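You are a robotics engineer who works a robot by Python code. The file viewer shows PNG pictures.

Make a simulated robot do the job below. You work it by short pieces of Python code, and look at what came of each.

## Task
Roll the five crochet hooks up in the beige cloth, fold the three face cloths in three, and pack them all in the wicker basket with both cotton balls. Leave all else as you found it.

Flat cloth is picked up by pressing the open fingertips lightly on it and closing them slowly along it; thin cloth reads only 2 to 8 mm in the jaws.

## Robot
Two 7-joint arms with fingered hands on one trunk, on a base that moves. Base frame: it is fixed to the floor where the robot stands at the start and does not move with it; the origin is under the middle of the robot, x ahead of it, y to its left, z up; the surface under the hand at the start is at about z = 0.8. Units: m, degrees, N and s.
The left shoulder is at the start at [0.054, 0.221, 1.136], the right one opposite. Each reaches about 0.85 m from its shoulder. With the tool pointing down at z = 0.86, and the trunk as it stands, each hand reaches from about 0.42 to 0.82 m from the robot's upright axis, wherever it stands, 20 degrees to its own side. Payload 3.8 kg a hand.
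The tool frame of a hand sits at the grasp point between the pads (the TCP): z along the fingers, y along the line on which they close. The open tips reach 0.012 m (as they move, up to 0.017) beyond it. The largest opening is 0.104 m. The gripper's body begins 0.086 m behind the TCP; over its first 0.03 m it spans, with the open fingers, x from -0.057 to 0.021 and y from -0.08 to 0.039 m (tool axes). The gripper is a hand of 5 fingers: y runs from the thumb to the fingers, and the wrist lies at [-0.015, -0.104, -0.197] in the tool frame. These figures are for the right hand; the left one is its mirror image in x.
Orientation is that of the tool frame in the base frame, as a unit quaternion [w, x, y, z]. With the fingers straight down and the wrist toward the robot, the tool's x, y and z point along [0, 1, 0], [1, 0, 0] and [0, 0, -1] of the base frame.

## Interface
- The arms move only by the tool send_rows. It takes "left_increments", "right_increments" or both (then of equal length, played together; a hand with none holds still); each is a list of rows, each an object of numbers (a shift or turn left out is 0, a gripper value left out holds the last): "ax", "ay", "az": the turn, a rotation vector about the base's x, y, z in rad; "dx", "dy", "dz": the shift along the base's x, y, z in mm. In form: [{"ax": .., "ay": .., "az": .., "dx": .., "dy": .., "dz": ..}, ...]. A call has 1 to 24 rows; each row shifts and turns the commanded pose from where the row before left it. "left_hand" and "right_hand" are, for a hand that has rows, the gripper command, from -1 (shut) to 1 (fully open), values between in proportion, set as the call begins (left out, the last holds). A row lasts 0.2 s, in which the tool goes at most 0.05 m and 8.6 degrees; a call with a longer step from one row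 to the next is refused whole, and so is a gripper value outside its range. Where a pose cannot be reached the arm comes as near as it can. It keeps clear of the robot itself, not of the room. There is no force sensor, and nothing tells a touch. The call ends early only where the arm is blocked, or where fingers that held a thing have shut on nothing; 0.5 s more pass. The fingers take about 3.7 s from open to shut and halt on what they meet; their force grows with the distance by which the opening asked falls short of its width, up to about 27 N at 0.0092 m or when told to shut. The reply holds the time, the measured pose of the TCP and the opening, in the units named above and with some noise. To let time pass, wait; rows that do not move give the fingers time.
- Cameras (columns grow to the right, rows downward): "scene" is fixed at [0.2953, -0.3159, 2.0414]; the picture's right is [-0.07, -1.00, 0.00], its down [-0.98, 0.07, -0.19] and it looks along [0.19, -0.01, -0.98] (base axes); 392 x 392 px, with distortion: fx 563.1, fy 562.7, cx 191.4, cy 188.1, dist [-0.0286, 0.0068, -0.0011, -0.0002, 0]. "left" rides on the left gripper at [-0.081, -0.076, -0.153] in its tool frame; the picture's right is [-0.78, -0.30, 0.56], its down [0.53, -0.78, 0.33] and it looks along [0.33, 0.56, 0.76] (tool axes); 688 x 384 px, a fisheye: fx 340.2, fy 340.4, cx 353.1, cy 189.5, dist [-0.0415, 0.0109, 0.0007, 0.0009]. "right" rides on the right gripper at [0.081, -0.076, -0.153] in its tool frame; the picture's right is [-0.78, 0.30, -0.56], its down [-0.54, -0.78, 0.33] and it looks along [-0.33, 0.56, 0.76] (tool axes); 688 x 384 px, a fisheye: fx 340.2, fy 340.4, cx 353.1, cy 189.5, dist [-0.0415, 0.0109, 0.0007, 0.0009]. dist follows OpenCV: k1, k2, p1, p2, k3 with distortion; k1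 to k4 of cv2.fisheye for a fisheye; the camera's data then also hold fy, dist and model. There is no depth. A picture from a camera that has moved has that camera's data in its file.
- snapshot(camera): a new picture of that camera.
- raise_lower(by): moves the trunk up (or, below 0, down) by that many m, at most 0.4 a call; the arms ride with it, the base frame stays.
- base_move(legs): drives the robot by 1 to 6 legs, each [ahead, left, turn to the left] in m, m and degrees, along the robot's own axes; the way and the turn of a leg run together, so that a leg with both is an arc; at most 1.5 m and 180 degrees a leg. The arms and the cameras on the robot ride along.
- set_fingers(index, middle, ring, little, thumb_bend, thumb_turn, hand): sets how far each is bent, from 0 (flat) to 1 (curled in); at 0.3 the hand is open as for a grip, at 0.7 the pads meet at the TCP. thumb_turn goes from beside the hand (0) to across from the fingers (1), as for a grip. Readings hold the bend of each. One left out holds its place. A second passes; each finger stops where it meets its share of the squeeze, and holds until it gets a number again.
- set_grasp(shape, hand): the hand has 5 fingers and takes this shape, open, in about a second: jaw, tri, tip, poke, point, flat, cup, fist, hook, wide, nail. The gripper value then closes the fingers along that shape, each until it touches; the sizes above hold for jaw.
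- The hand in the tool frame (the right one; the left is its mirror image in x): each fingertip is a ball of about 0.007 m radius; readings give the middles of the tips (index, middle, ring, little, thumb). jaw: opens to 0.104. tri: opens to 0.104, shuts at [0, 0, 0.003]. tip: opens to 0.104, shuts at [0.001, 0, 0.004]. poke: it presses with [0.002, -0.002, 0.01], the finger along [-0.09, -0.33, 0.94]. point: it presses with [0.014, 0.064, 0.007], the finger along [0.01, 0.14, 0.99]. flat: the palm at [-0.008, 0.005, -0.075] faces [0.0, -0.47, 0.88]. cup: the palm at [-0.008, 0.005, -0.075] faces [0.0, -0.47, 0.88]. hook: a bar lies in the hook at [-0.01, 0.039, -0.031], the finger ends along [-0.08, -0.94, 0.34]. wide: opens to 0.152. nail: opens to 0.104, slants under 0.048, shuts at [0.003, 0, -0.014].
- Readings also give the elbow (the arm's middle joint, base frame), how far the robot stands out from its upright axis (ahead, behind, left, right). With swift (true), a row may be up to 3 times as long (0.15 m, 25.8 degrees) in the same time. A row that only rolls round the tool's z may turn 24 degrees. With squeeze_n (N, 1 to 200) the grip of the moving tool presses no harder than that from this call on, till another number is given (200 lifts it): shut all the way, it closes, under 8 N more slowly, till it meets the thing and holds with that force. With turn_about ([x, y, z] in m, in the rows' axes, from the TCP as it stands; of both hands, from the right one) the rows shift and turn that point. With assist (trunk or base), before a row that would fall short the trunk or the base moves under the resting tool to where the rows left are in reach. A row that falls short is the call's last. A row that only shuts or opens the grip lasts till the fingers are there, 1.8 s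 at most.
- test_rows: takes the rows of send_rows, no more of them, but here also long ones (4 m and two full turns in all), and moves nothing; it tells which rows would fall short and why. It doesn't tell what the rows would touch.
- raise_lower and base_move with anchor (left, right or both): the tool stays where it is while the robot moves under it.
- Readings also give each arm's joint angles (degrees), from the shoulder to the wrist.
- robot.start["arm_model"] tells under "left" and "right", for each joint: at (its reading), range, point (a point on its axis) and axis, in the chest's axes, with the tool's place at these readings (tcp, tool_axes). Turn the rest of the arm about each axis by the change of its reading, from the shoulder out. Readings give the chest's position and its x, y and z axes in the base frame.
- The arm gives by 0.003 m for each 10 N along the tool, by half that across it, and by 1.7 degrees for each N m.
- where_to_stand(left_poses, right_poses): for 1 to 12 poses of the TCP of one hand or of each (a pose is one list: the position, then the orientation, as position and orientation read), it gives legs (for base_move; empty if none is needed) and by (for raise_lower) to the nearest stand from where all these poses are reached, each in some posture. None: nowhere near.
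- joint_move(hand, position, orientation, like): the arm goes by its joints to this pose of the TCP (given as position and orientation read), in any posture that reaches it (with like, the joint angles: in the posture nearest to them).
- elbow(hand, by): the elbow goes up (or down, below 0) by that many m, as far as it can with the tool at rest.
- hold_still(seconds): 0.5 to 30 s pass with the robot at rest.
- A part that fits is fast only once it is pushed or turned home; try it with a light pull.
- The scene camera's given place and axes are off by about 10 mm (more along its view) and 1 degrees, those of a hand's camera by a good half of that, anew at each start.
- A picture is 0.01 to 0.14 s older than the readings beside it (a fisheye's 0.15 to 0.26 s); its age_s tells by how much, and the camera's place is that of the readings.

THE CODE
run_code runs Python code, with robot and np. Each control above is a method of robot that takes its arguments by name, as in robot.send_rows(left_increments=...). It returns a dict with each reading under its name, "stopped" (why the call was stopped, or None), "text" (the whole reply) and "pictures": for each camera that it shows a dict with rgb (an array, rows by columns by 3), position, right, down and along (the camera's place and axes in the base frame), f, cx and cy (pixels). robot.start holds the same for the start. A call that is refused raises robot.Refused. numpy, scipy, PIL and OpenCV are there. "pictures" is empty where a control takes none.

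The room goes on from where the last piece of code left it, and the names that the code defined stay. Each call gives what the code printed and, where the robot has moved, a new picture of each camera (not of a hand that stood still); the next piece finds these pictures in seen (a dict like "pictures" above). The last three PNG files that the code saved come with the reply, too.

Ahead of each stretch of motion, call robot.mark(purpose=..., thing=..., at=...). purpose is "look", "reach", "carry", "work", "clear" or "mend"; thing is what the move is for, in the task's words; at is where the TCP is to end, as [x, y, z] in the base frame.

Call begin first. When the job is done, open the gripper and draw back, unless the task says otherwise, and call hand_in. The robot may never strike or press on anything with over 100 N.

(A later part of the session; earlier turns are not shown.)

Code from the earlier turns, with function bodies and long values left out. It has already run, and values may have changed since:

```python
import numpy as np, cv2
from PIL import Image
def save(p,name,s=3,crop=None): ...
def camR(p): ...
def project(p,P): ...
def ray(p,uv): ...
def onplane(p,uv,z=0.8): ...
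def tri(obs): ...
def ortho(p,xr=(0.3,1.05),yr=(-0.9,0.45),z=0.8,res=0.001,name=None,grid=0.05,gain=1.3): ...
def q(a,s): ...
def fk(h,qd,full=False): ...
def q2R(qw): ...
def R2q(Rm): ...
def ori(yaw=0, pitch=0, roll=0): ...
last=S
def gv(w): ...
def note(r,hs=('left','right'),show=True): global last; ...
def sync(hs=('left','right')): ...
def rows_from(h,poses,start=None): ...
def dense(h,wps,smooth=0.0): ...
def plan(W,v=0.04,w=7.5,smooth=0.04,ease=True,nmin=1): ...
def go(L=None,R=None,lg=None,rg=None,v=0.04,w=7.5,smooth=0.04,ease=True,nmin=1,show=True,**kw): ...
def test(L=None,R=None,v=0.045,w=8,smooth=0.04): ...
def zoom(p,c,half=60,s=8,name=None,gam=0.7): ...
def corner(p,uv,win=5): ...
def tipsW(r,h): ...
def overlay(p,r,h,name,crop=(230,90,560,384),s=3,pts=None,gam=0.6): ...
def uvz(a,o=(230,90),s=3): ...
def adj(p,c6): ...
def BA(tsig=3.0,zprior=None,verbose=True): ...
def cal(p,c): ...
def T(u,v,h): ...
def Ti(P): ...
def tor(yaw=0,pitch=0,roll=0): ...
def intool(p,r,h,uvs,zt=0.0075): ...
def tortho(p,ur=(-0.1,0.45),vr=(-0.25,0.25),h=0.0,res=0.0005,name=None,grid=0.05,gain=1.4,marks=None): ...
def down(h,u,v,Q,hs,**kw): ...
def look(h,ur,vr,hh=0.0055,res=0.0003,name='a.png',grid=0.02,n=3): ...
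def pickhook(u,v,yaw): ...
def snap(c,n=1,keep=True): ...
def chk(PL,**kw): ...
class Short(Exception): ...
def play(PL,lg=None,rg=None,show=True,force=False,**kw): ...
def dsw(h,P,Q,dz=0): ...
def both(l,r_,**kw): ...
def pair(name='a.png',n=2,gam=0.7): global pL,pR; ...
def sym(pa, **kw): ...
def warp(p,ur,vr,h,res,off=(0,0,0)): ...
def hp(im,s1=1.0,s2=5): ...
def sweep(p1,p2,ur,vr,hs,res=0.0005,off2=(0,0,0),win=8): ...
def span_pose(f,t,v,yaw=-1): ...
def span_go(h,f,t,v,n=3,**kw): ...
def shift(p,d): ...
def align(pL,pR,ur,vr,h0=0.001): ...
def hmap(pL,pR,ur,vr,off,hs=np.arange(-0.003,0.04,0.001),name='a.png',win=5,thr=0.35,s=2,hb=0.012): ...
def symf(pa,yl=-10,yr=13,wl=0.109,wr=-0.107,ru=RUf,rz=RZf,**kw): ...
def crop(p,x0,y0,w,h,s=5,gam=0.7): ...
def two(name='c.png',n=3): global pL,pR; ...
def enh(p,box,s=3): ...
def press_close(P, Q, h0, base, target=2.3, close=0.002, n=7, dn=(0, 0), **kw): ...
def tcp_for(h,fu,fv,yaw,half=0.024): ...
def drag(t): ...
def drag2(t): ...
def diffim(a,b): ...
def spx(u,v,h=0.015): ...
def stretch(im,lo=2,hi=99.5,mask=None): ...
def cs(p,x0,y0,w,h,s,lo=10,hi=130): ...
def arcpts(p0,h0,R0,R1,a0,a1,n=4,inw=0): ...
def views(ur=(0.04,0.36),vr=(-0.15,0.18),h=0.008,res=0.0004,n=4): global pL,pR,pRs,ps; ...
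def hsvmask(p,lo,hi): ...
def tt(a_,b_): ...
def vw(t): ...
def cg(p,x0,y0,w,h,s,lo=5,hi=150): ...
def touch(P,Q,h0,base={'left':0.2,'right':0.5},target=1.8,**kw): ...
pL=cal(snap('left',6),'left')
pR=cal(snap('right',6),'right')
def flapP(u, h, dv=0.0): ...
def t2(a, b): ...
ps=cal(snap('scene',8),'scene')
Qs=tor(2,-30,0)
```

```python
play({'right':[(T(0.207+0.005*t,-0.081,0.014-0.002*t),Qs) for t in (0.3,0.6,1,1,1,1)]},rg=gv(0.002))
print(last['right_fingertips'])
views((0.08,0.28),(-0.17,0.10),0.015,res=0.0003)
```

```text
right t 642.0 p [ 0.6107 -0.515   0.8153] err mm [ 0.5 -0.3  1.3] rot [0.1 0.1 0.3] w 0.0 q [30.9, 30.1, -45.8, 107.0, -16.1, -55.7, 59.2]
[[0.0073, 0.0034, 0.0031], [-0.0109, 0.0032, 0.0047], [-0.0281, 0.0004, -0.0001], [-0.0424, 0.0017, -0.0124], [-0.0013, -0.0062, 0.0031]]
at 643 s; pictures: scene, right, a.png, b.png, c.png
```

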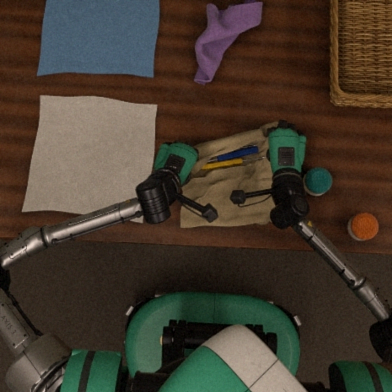

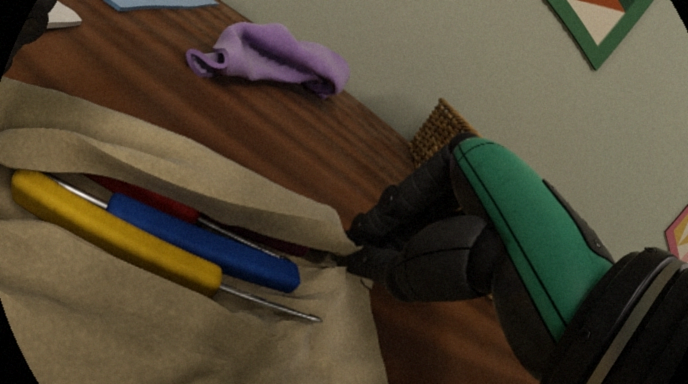

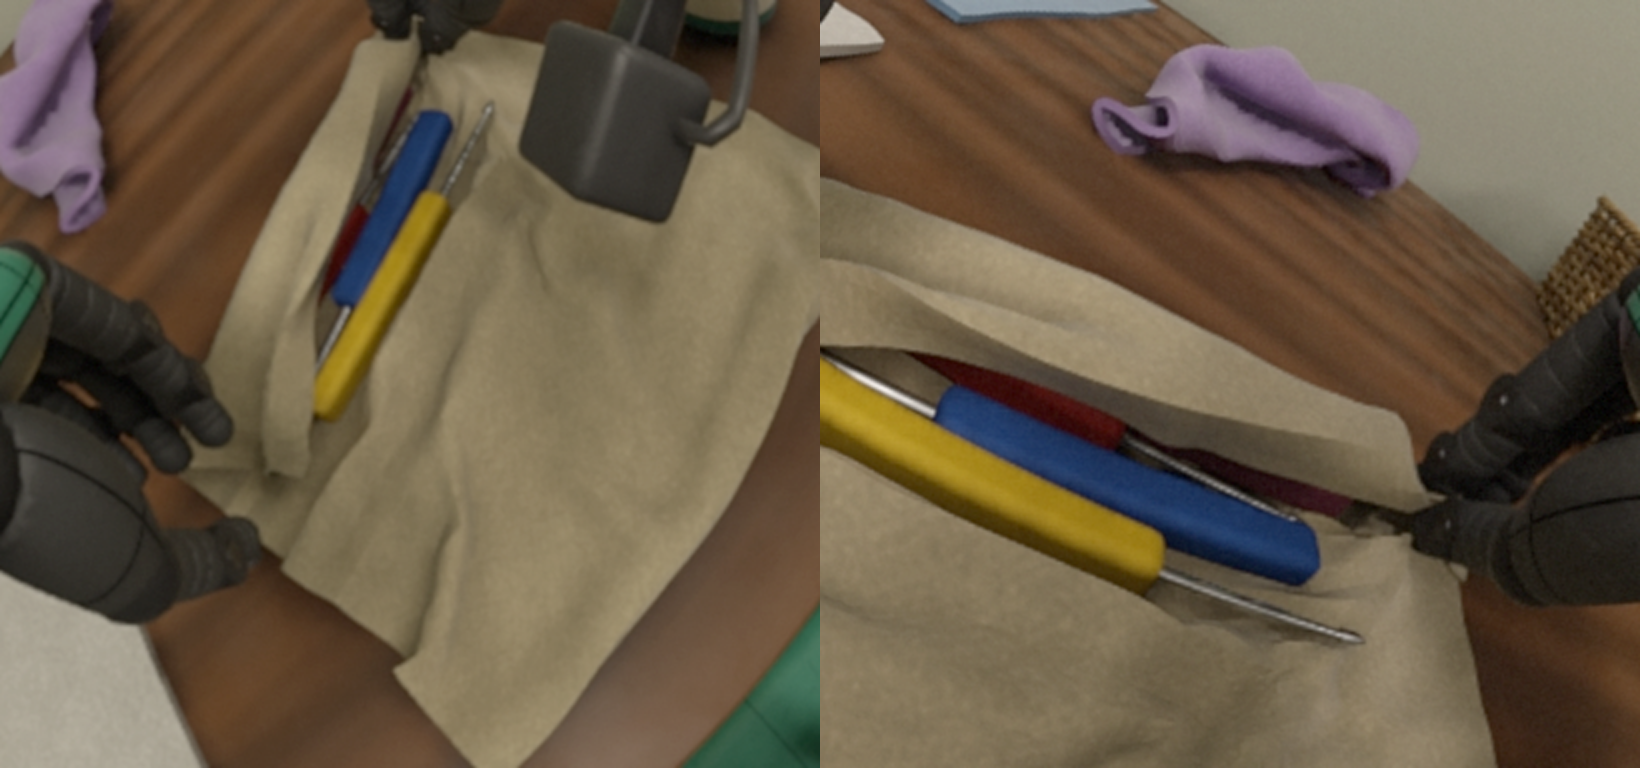

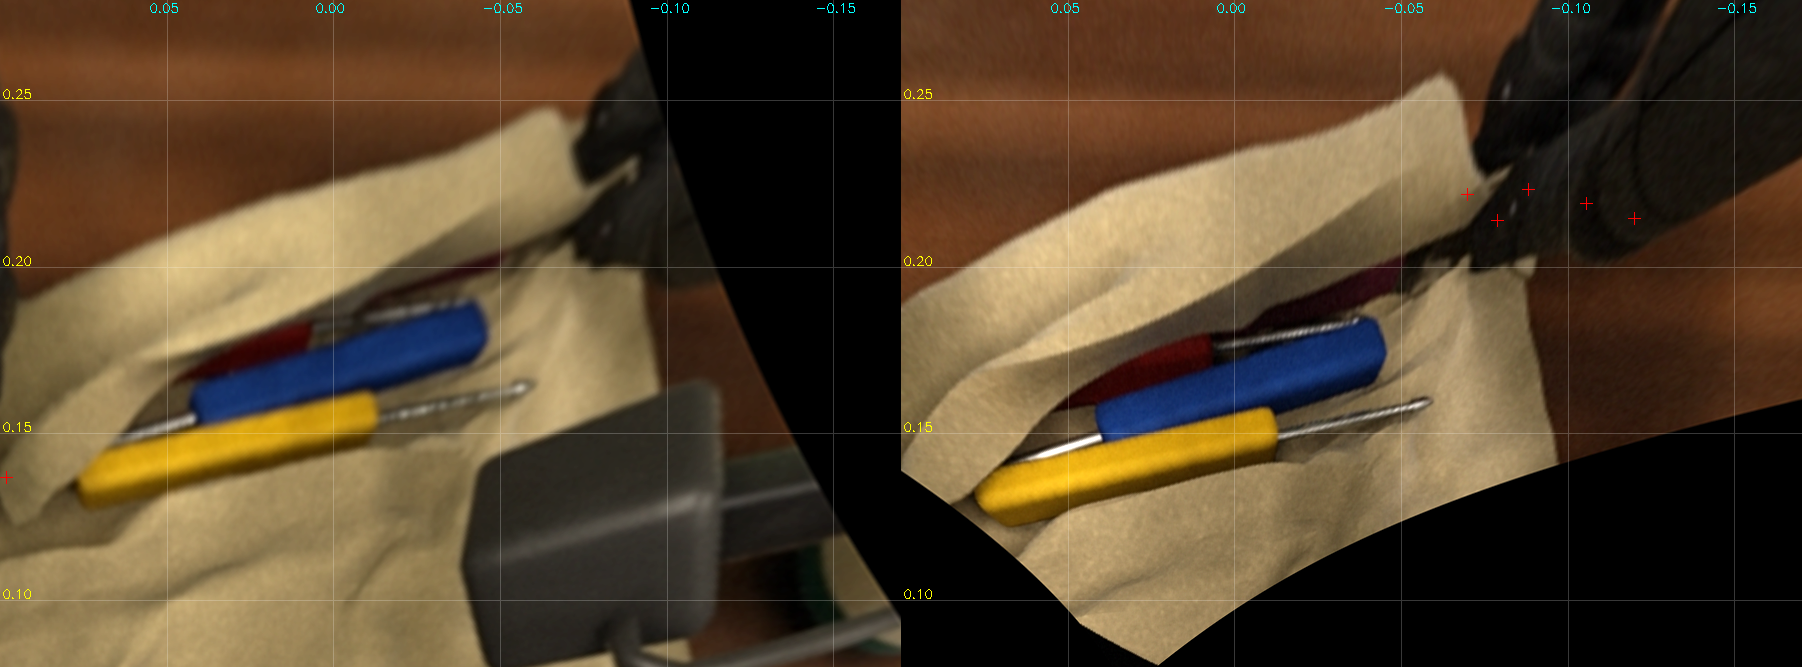

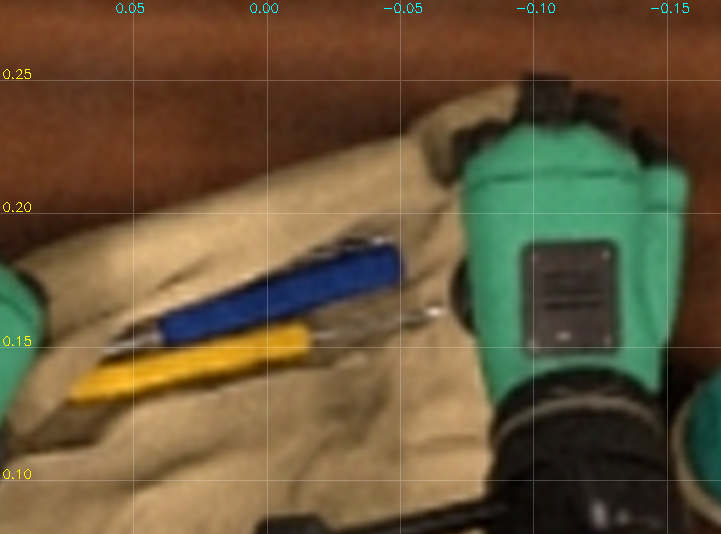

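```python
go(R=[(T(0.212,-0.083,0.04),tor(4,-20,0))],v=0.009)
print(last['right_fingertips'])
views((0.08,0.28),(-0.15,0.15),0.012,res=0.00035)
```

```text
right t 646.7 p [ 0.6104 -0.5179  0.8433] err mm [ 0.4 -1.2  1.3] rot [-0.2  0.1  0.4] w 0.0 q [38.4, 30.7, -44.0, 108.3, 3.1, -65.4, 47.9]
[[0.0088, 0.0048, 0.0051], [-0.0118, 0.0033, 0.0044], [-0.0281, 0.0004, -0.0001], [-0.0424, 0.0017, -0.0124], [-0.0005, -0.002, 0.0032]]
at 647 s; pictures: scene, right, a.png, b.png, c.png
```

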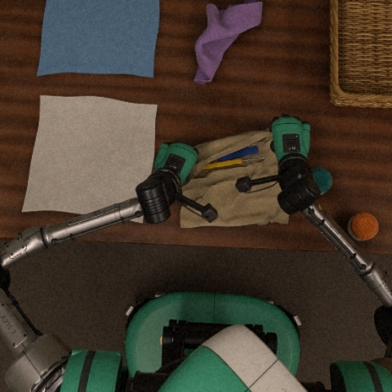

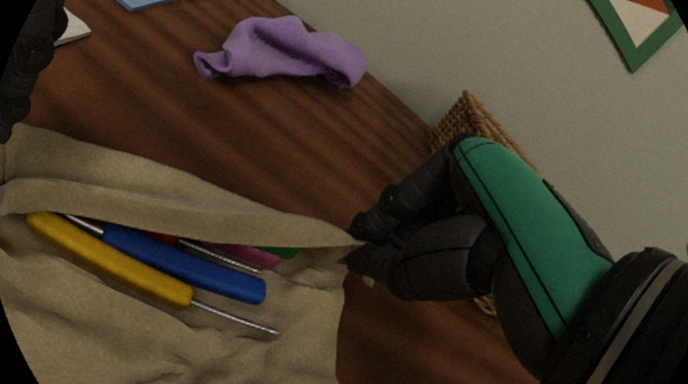

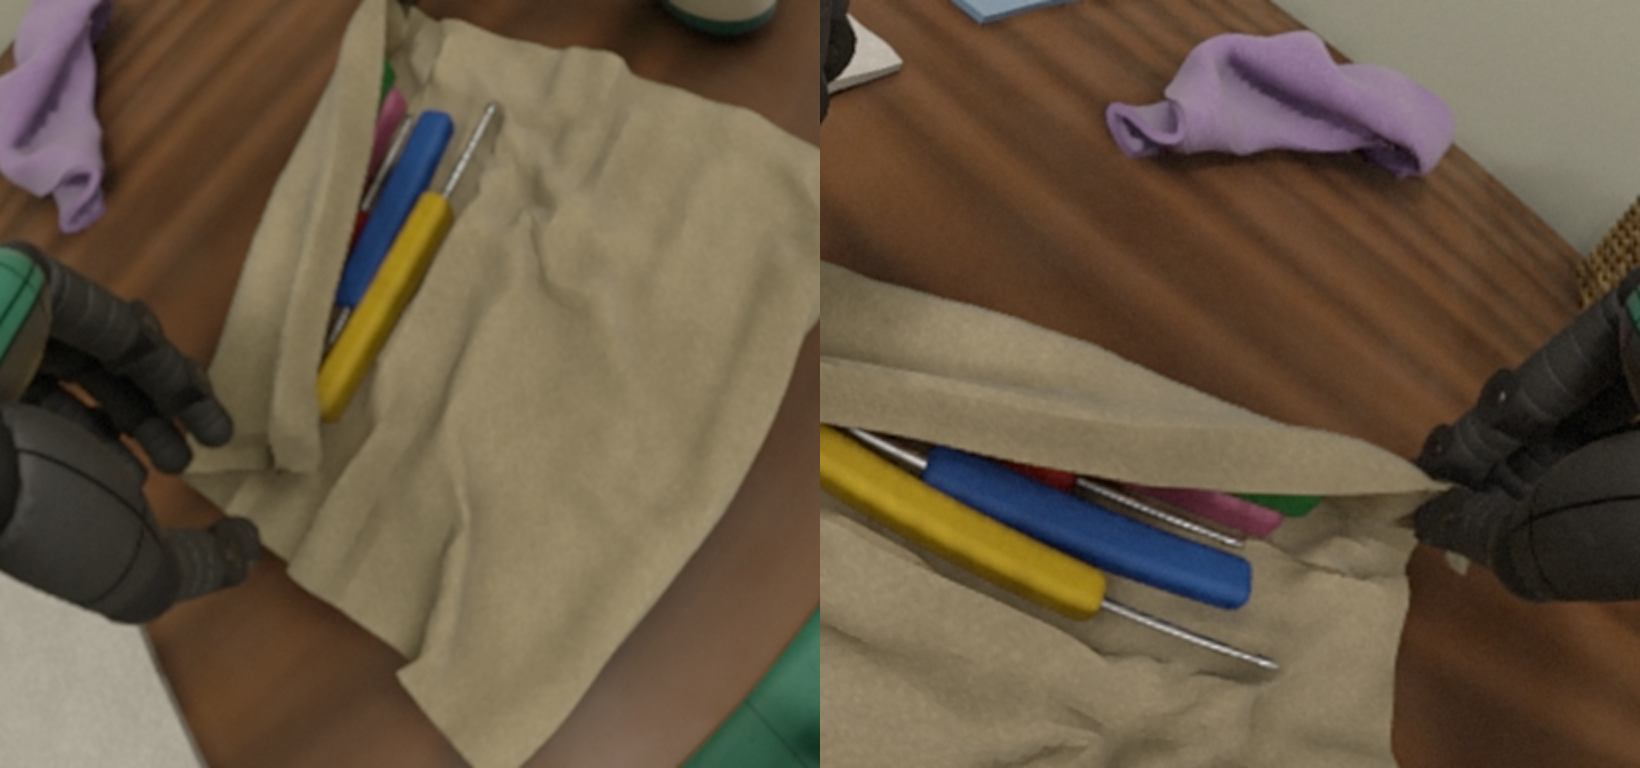

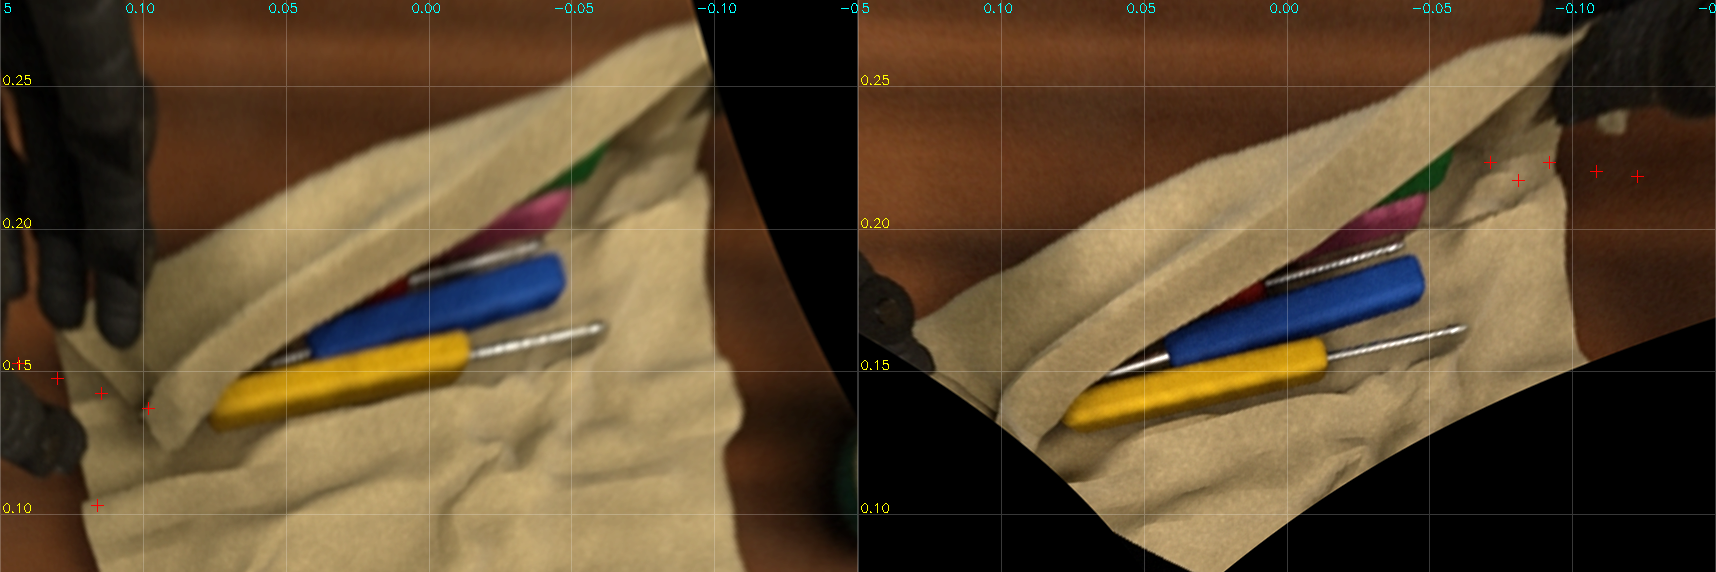

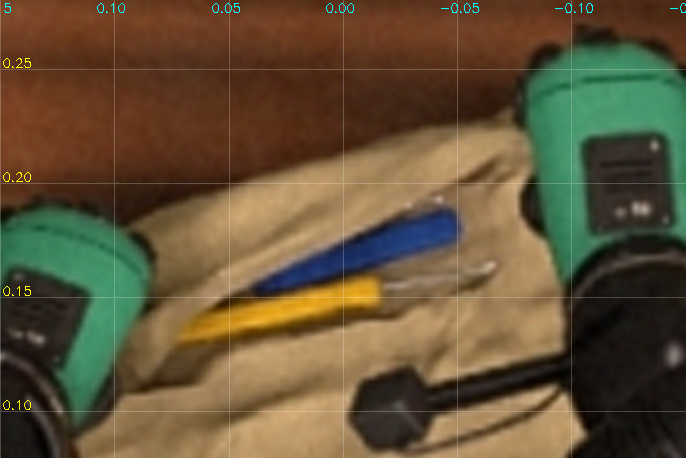

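```python
robot.mark(purpose='work',thing='beige cloth: roll the hooks together',at=list(T(0.185,-0.076,0.075)))
go(R=[(T(0.188,-0.076,0.075),tor(8,-8,0))],v=0.007)
print(last['right_fingertips'])
views((0.08,0.28),(-0.15,0.15),0.012,res=0.00035)
```

```text
right t 648.6 p [ 0.5875 -0.5067  0.8778] err mm [ 0.4 -0.2  0.8] rot [ 0.1 -0.2  0.1] w 0.0 q [46.2, 30.0, -42.4, 110.1, 20.5, -79.5, 40.0]
[[0.0088, 0.0048, 0.0051], [-0.0113, 0.0037, 0.0051], [-0.0281, 0.0004, -0.0001], [-0.0424, 0.0017, -0.0124], [-0.0005, -0.002, 0.0032]]
at 649 s; pictures: scene, right, a.png, b.png, c.png
```

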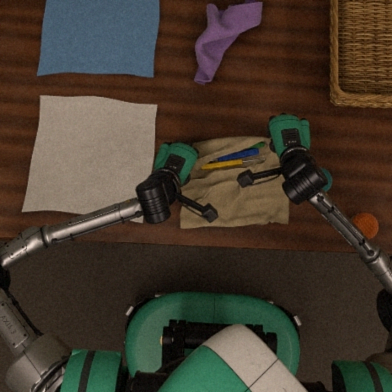

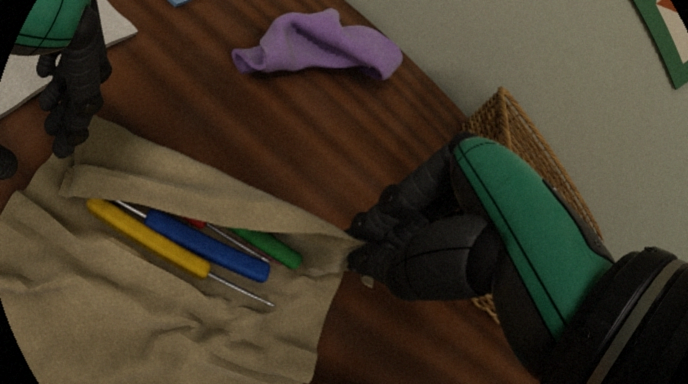

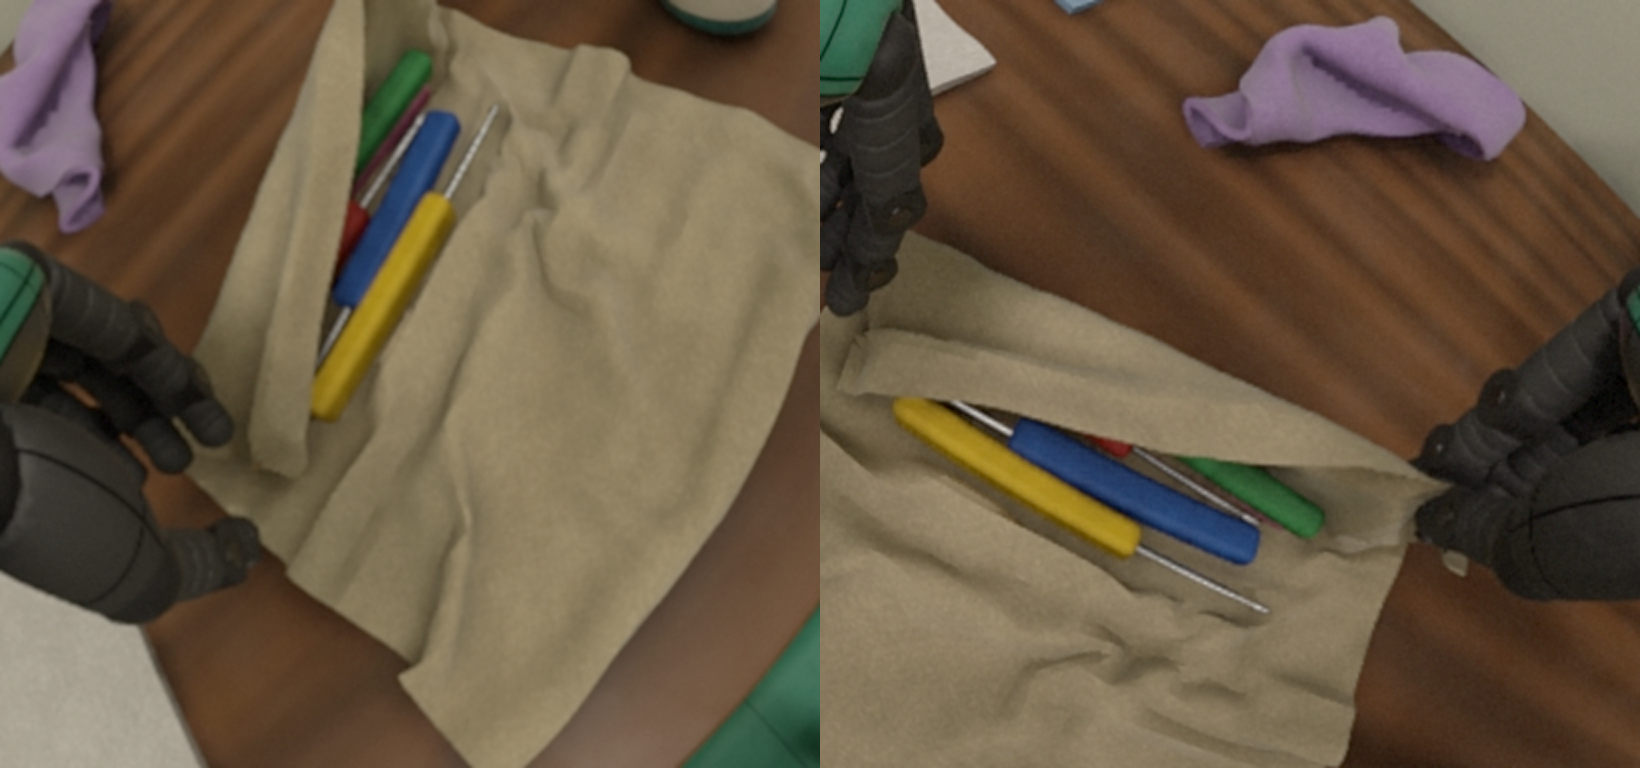

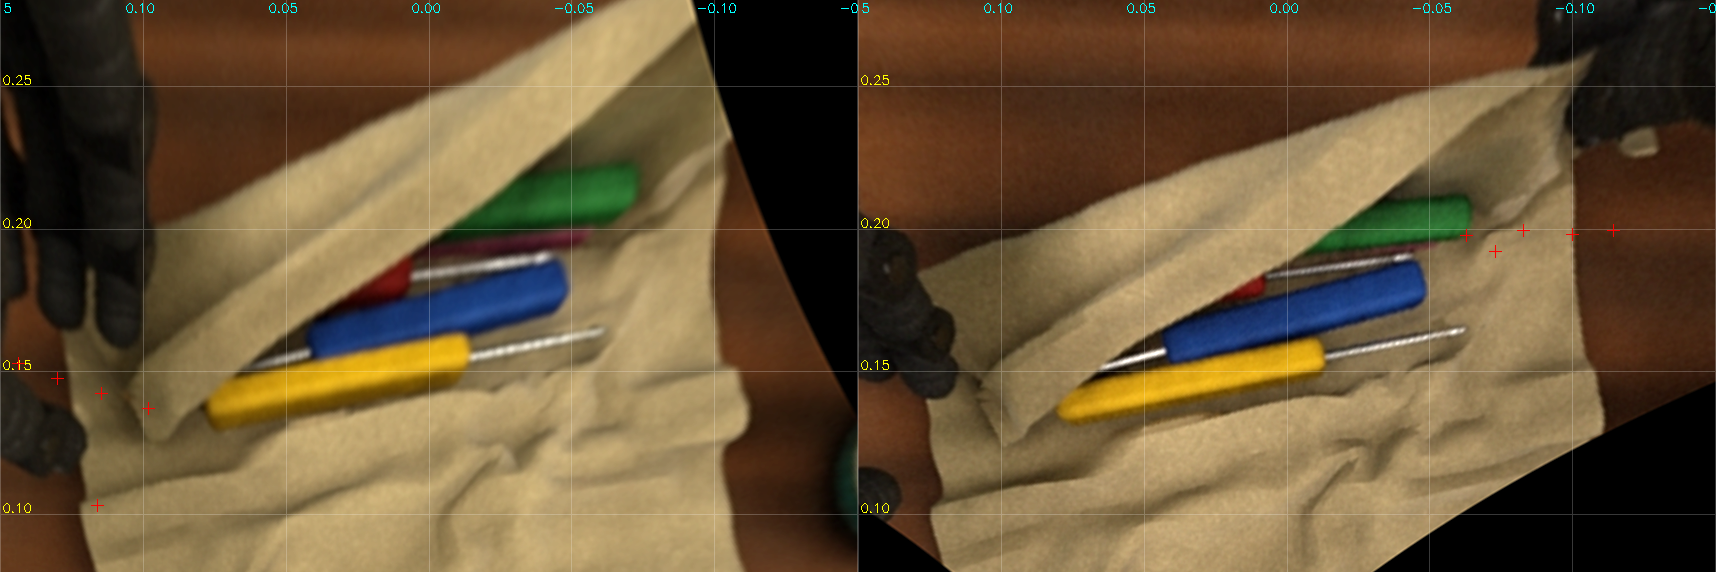

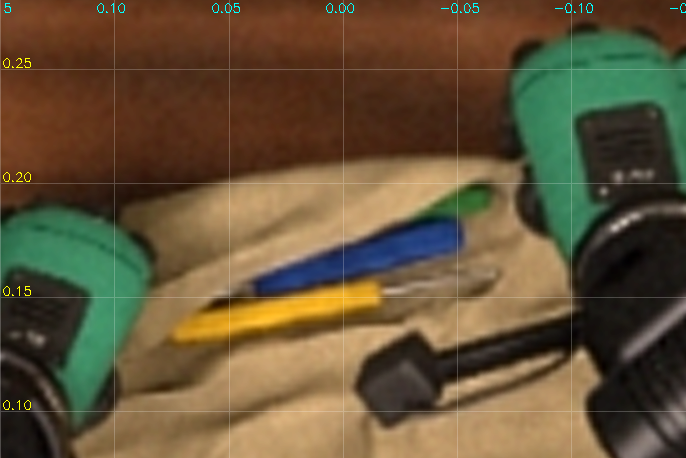

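```python
go(R=[(T(0.160,-0.074,0.086),tor(10,-4,0))],v=0.006)
print(last['right_fingertips'])
views((0.08,0.28),(-0.15,0.15),0.016,res=0.00035)
```

```text
right t 650.4 p [ 0.5594 -0.5016  0.8884] err mm [-0.2 -0.8  0.4] rot [0.1 0.1 0.1] w 0.0 q [46.7, 30.7, -41.4, 114.0, 25.4, -85.8, 38.8]
[[0.0078, 0.0043, 0.0048], [-0.0113, 0.0037, 0.0051], [-0.0281, 0.0004, -0.0001], [-0.0424, 0.0017, -0.0124], [-0.0005, -0.002, 0.0032]]
at 651 s; pictures: scene, right, a.png, b.png, c.png
```

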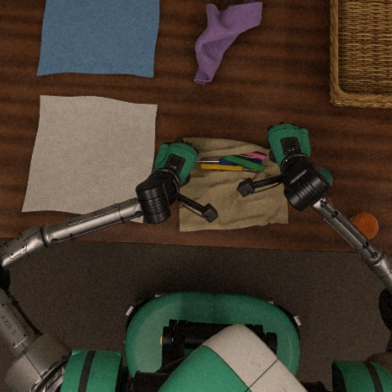

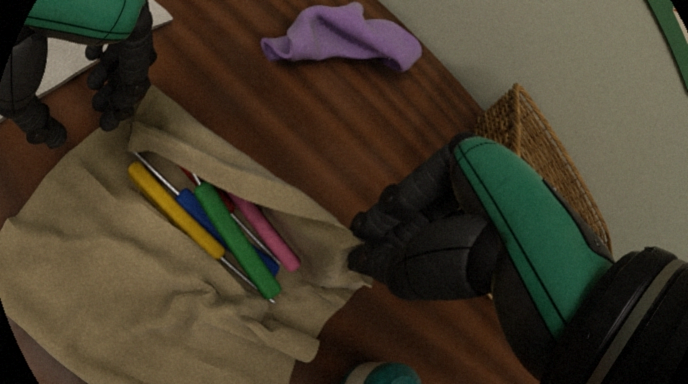

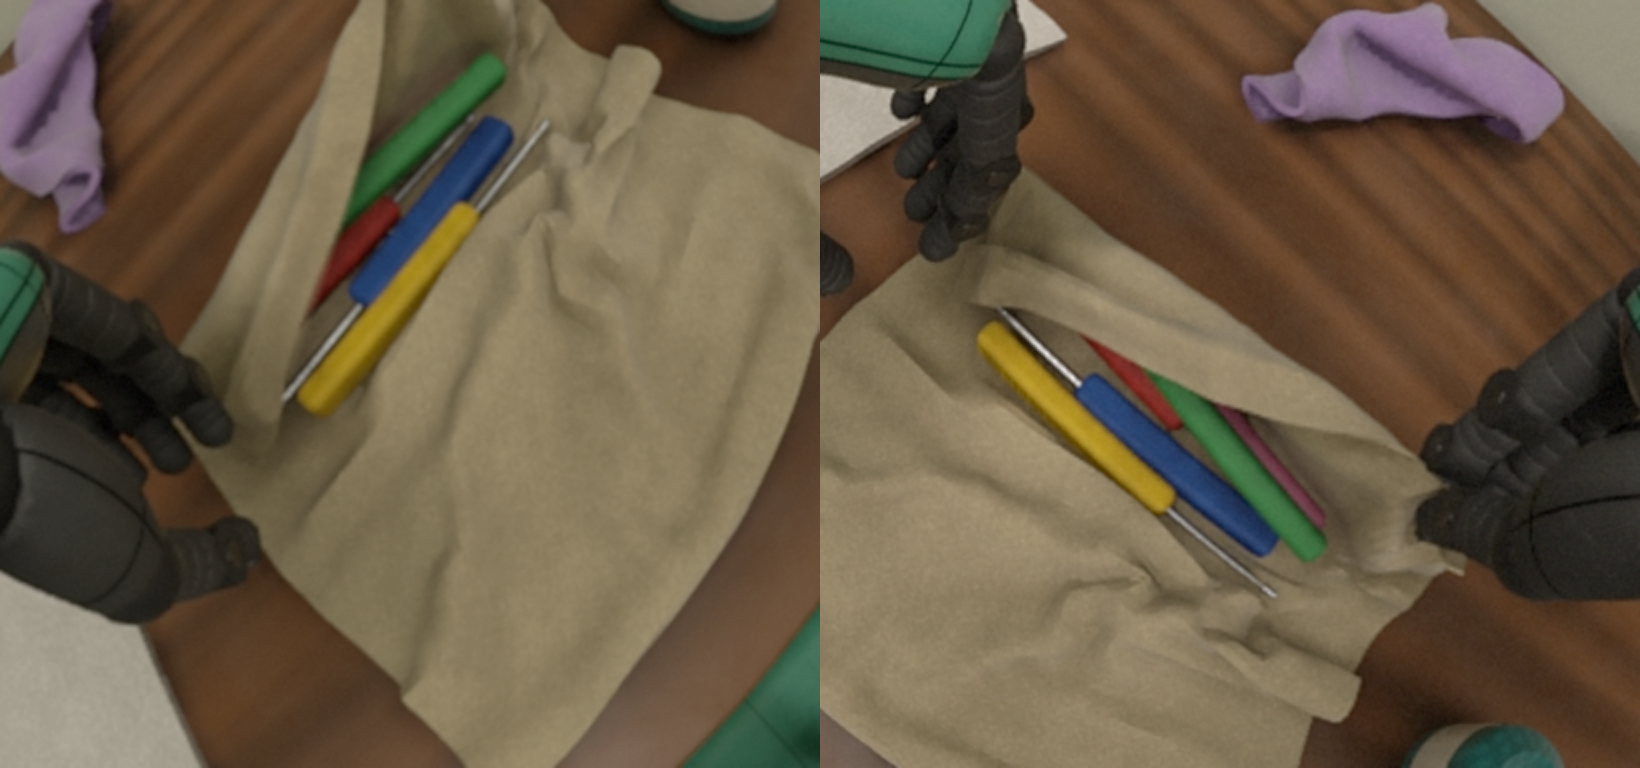

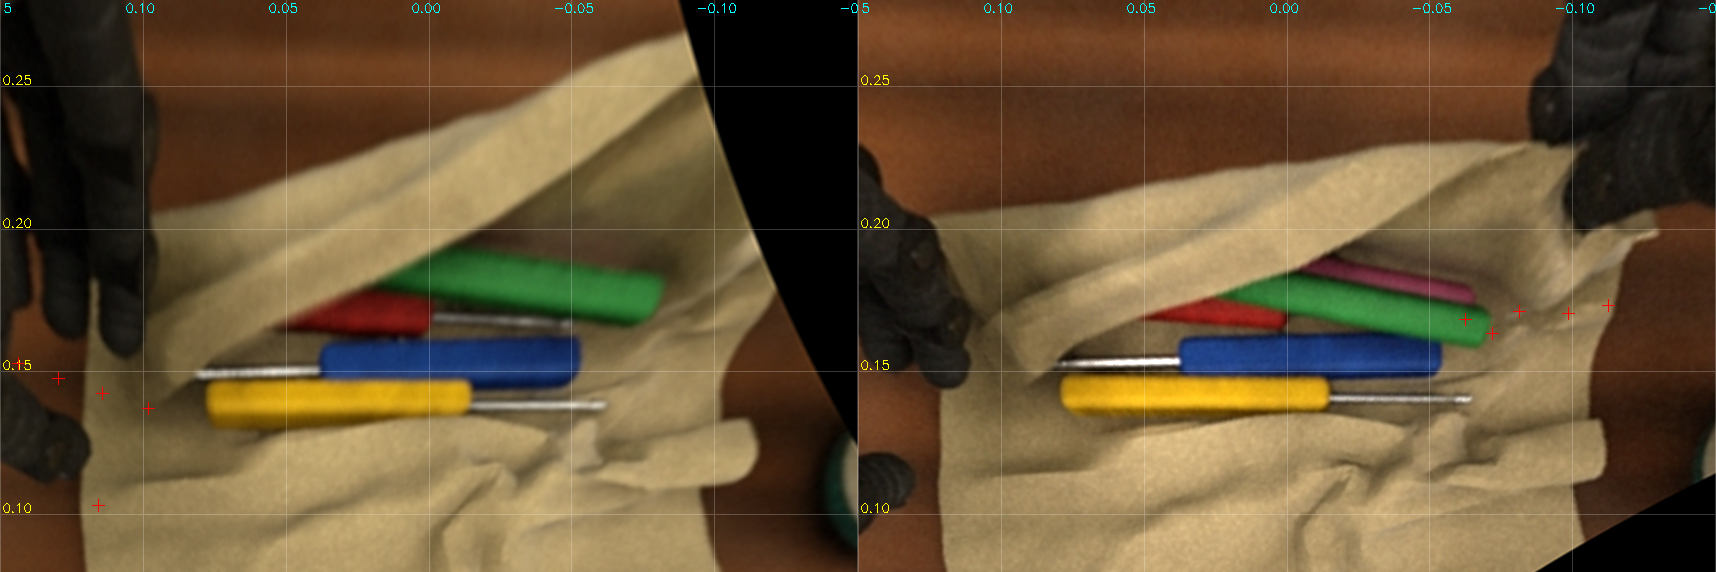

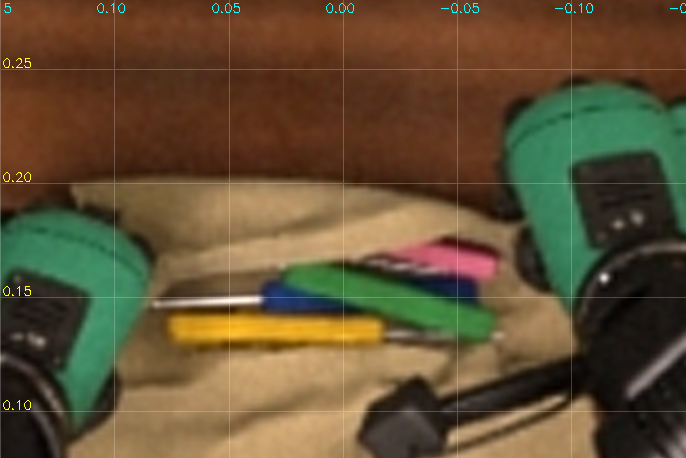

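```python
views((0.08,0.28),(-0.15,0.15),0.016,res=0.00035)
```

```text
at 651 s; pictures: a.png, b.png, c.png
```

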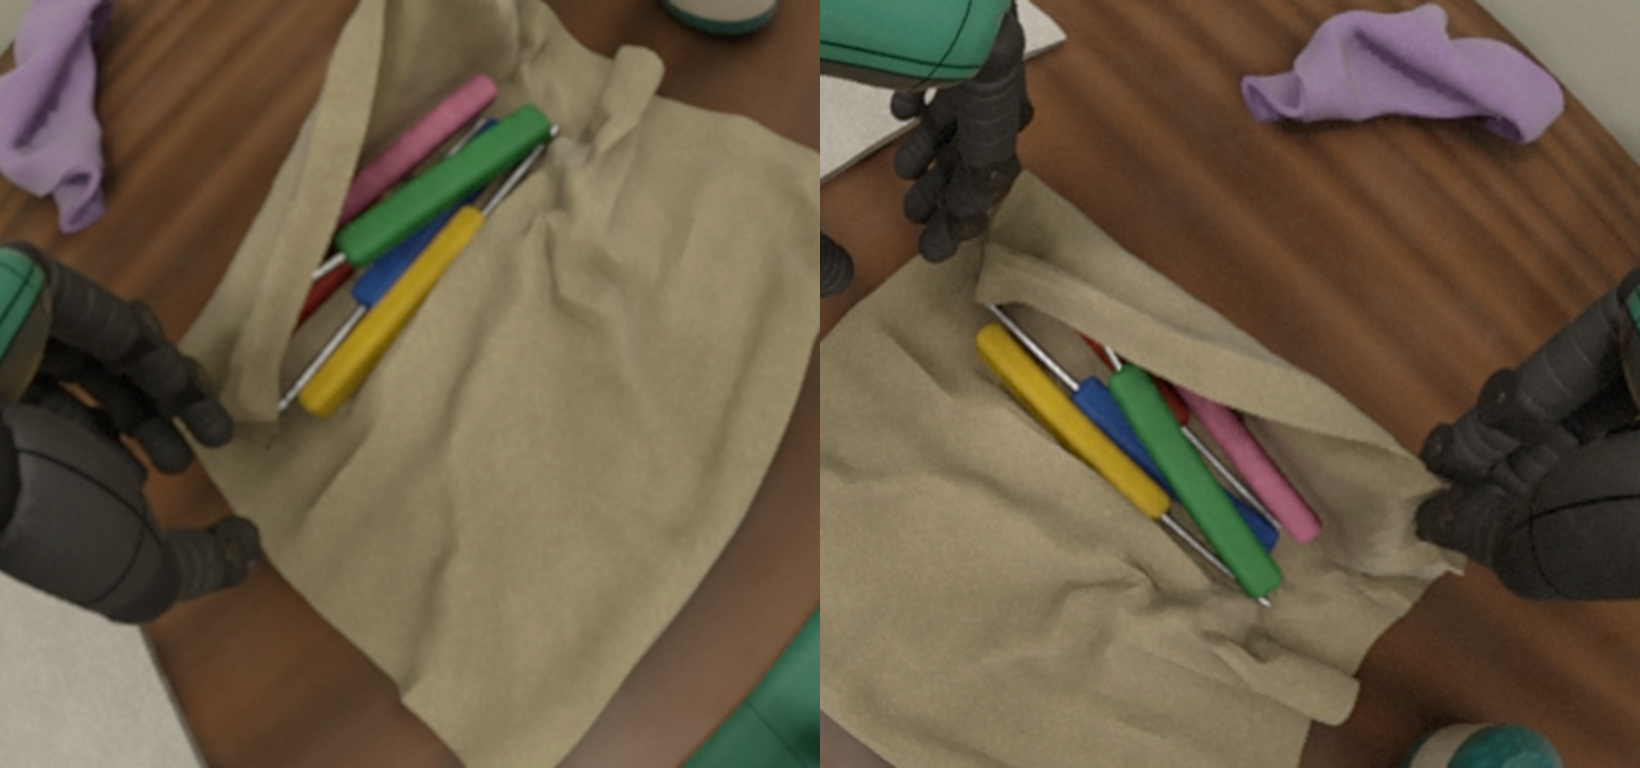

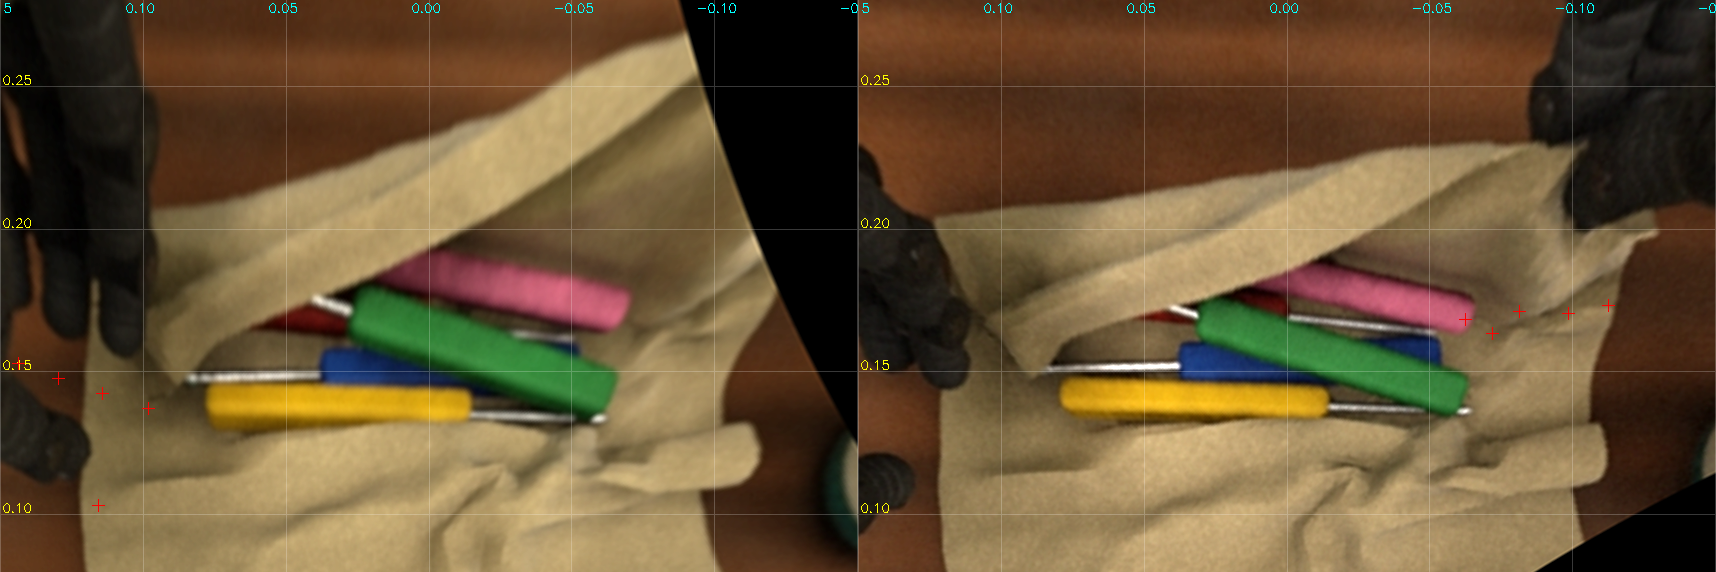

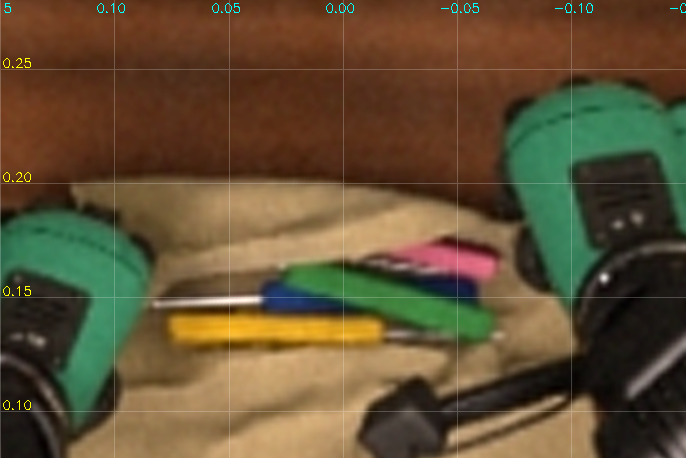

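```python
pair('a.png',8); pRs=shift(pR,(0.0055,0.003,0.0055))
Image.fromarray(np.hstack([cg(pL,320,110,130,130,6.3),cg(pR,100,70,130,130,6.3)])).save('a.png')
for n,a,b in [('hem corner',(270,446),(980,302)),('green butt',(540,118),(1268,586)),('green shoulder',(343,252),(1120,370)),('pink butt',(487,86),(1309,532)),('yel butt',(312,406),(988,334)),('blue shoulder',(362,303),(1080,386))]:
    print(n,t2(a,b))
```

```text
hem corner (array([ 0.1637,  0.1029, -0.0211]), np.float64(0.5))
green butt (array([ 0.1414, -0.0607,  0.0164]), np.float64(0.6))
green shoulder (array([0.164 , 0.0285, 0.0261]), np.float64(0.7))
pink butt (array([ 0.1668, -0.0618,  0.0211]), np.float64(0.7))
yel butt (array([0.1446, 0.0778, 0.0072]), np.float64(1.4))
blue shoulder (array([0.1553, 0.0375, 0.01  ]), np.float64(1.0))
at 651 s; pictures: a.png
```

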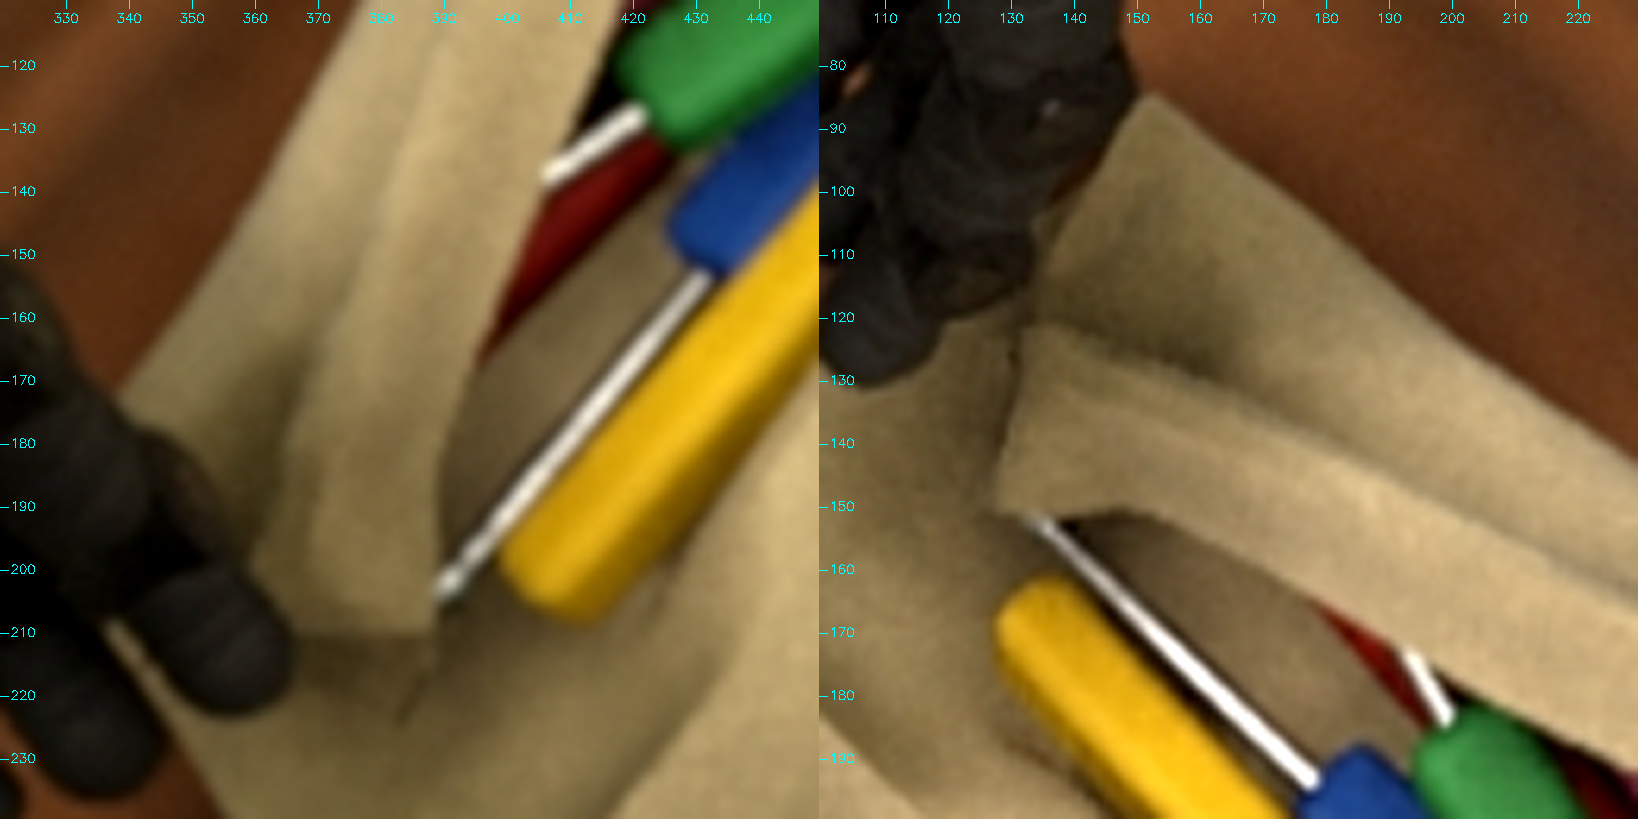

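```python
for n,a,b in [('hem near corner',(388,209),(128,151)),('hem far corner',(360,203),(133,121)),('blue shaft end',(389,203),(133,152)),('green shaft',(406,138),(193,174)),('red edge',(396,166),(180,166))]:
    print(n,tt(a,b))
print(Ti(pL['position']),Ti(pRs['position']))
i2=tortho(pL,(0.11,0.23),(0.03,0.15),0.02,0.00015,None,0.01,gain=1.8); i3=tortho(pRs,(0.11,0.23),(0.03,0.15),0.02,0.00015,None,0.01,gain=1.8)
Image.fromarray(np.hstack([i2,i3])).save('b.png')
```

```text
hem near corner (array([0.1479, 0.0888, 0.0138]), np.float64(0.9))
hem far corner (array([0.1612, 0.0991, 0.0268]), np.float64(1.7))
blue shaft end (array([0.15  , 0.0852, 0.0148]), np.float64(0.8))
green shaft (array([0.1709, 0.0404, 0.0202]), np.float64(1.2))
red edge (array([ 0.1836,  0.0601, -0.0098]), np.float64(2.6))
[0.01052408 0.05896225 0.21111677] [ 0.05988135 -0.00324904  0.24358124]
at 651 s; pictures: b.png
```

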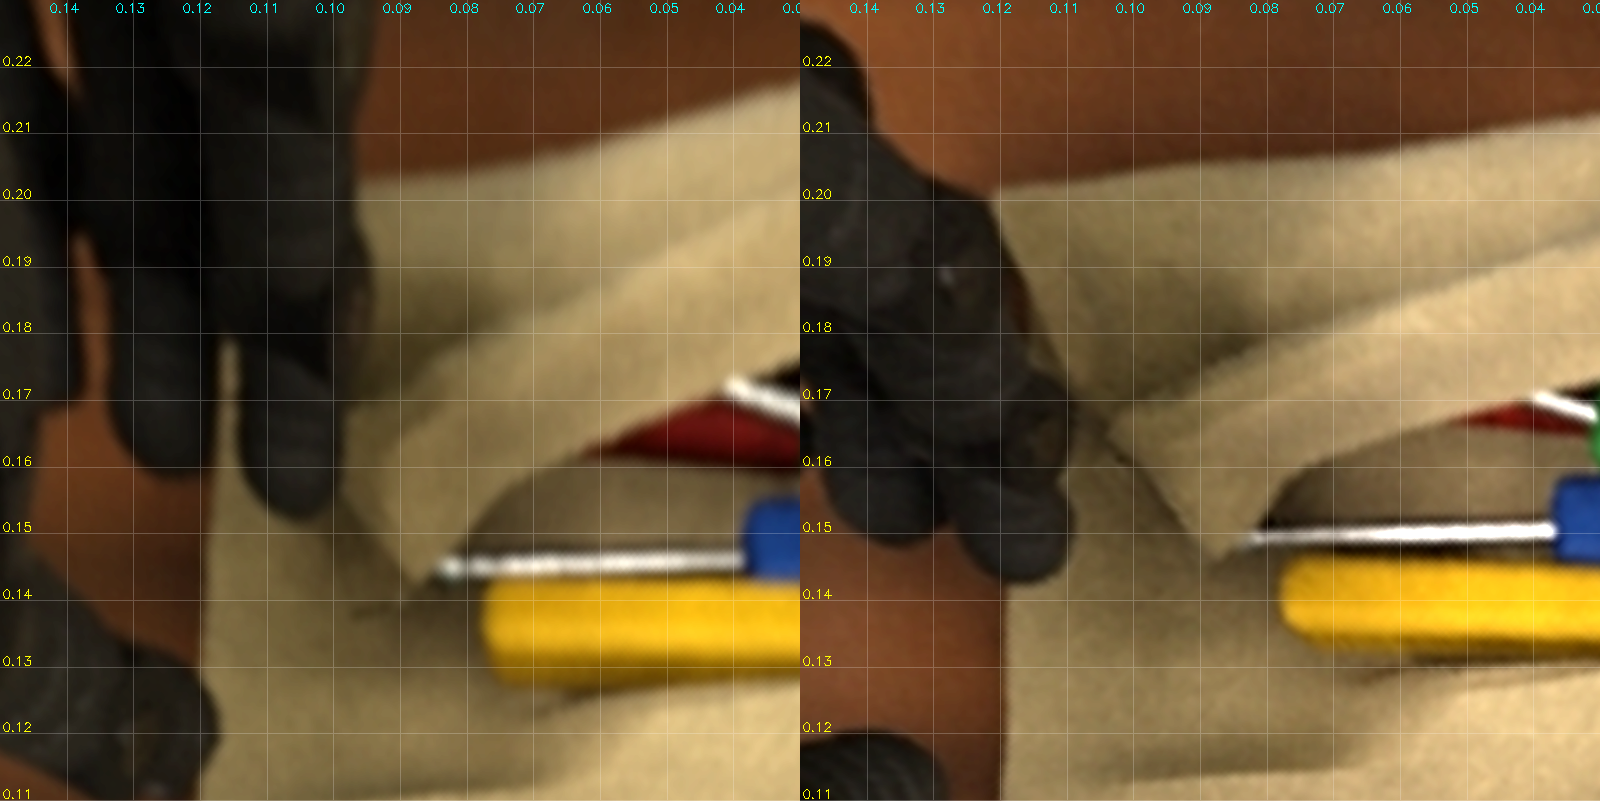

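```python
Qsl=tor(-48,-32,0)
def tcp_from_thumb(th,Q,w):
    return Ti(T(*th)+Q[:,1]*(w/2+0.007)-Q[:,2]*0.003)
c0=tcp_from_thumb((0.139,0.110,0.0125),Qsl,0.024); print(c0)
robot.mark(purpose='mend',thing='beige cloth: left end of the far flap',at=list(T(*c0)))
go(L=[(T(c0[0]-0.012,c0[1]+0.012,0.045),tor(-40,-24,0)),(T(*c0),Qsl)],lg=gv(0.024),v=0.02,w=7)
print([np.round(Ti(x),4) for x in tipsW(last,'left')])
views((0.08,0.26),(-0.10,0.17),0.016,res=0.0003)
```

```text
[0.14871789 0.09920719 0.02511261]
left t 653.2 p [ 0.5704 -0.3265  0.826 ] err mm [-1.3  1.1 -1.1] rot [ 0.2 -0.2 -0.1] w 0.0235 q [65.3, 62.1, -85.4, 110.0, 23.4, -4.6, 43.5]
[array([0.1545, 0.0823, 0.0307]), array([0.1677, 0.0937, 0.0317]), array([0.1787, 0.1057, 0.0334]), array([0.1857, 0.1202, 0.0447]), array([0.1353, 0.1119, 0.0106])]
at 653 s; pictures: scene, left, a.png, b.png, c.png
```

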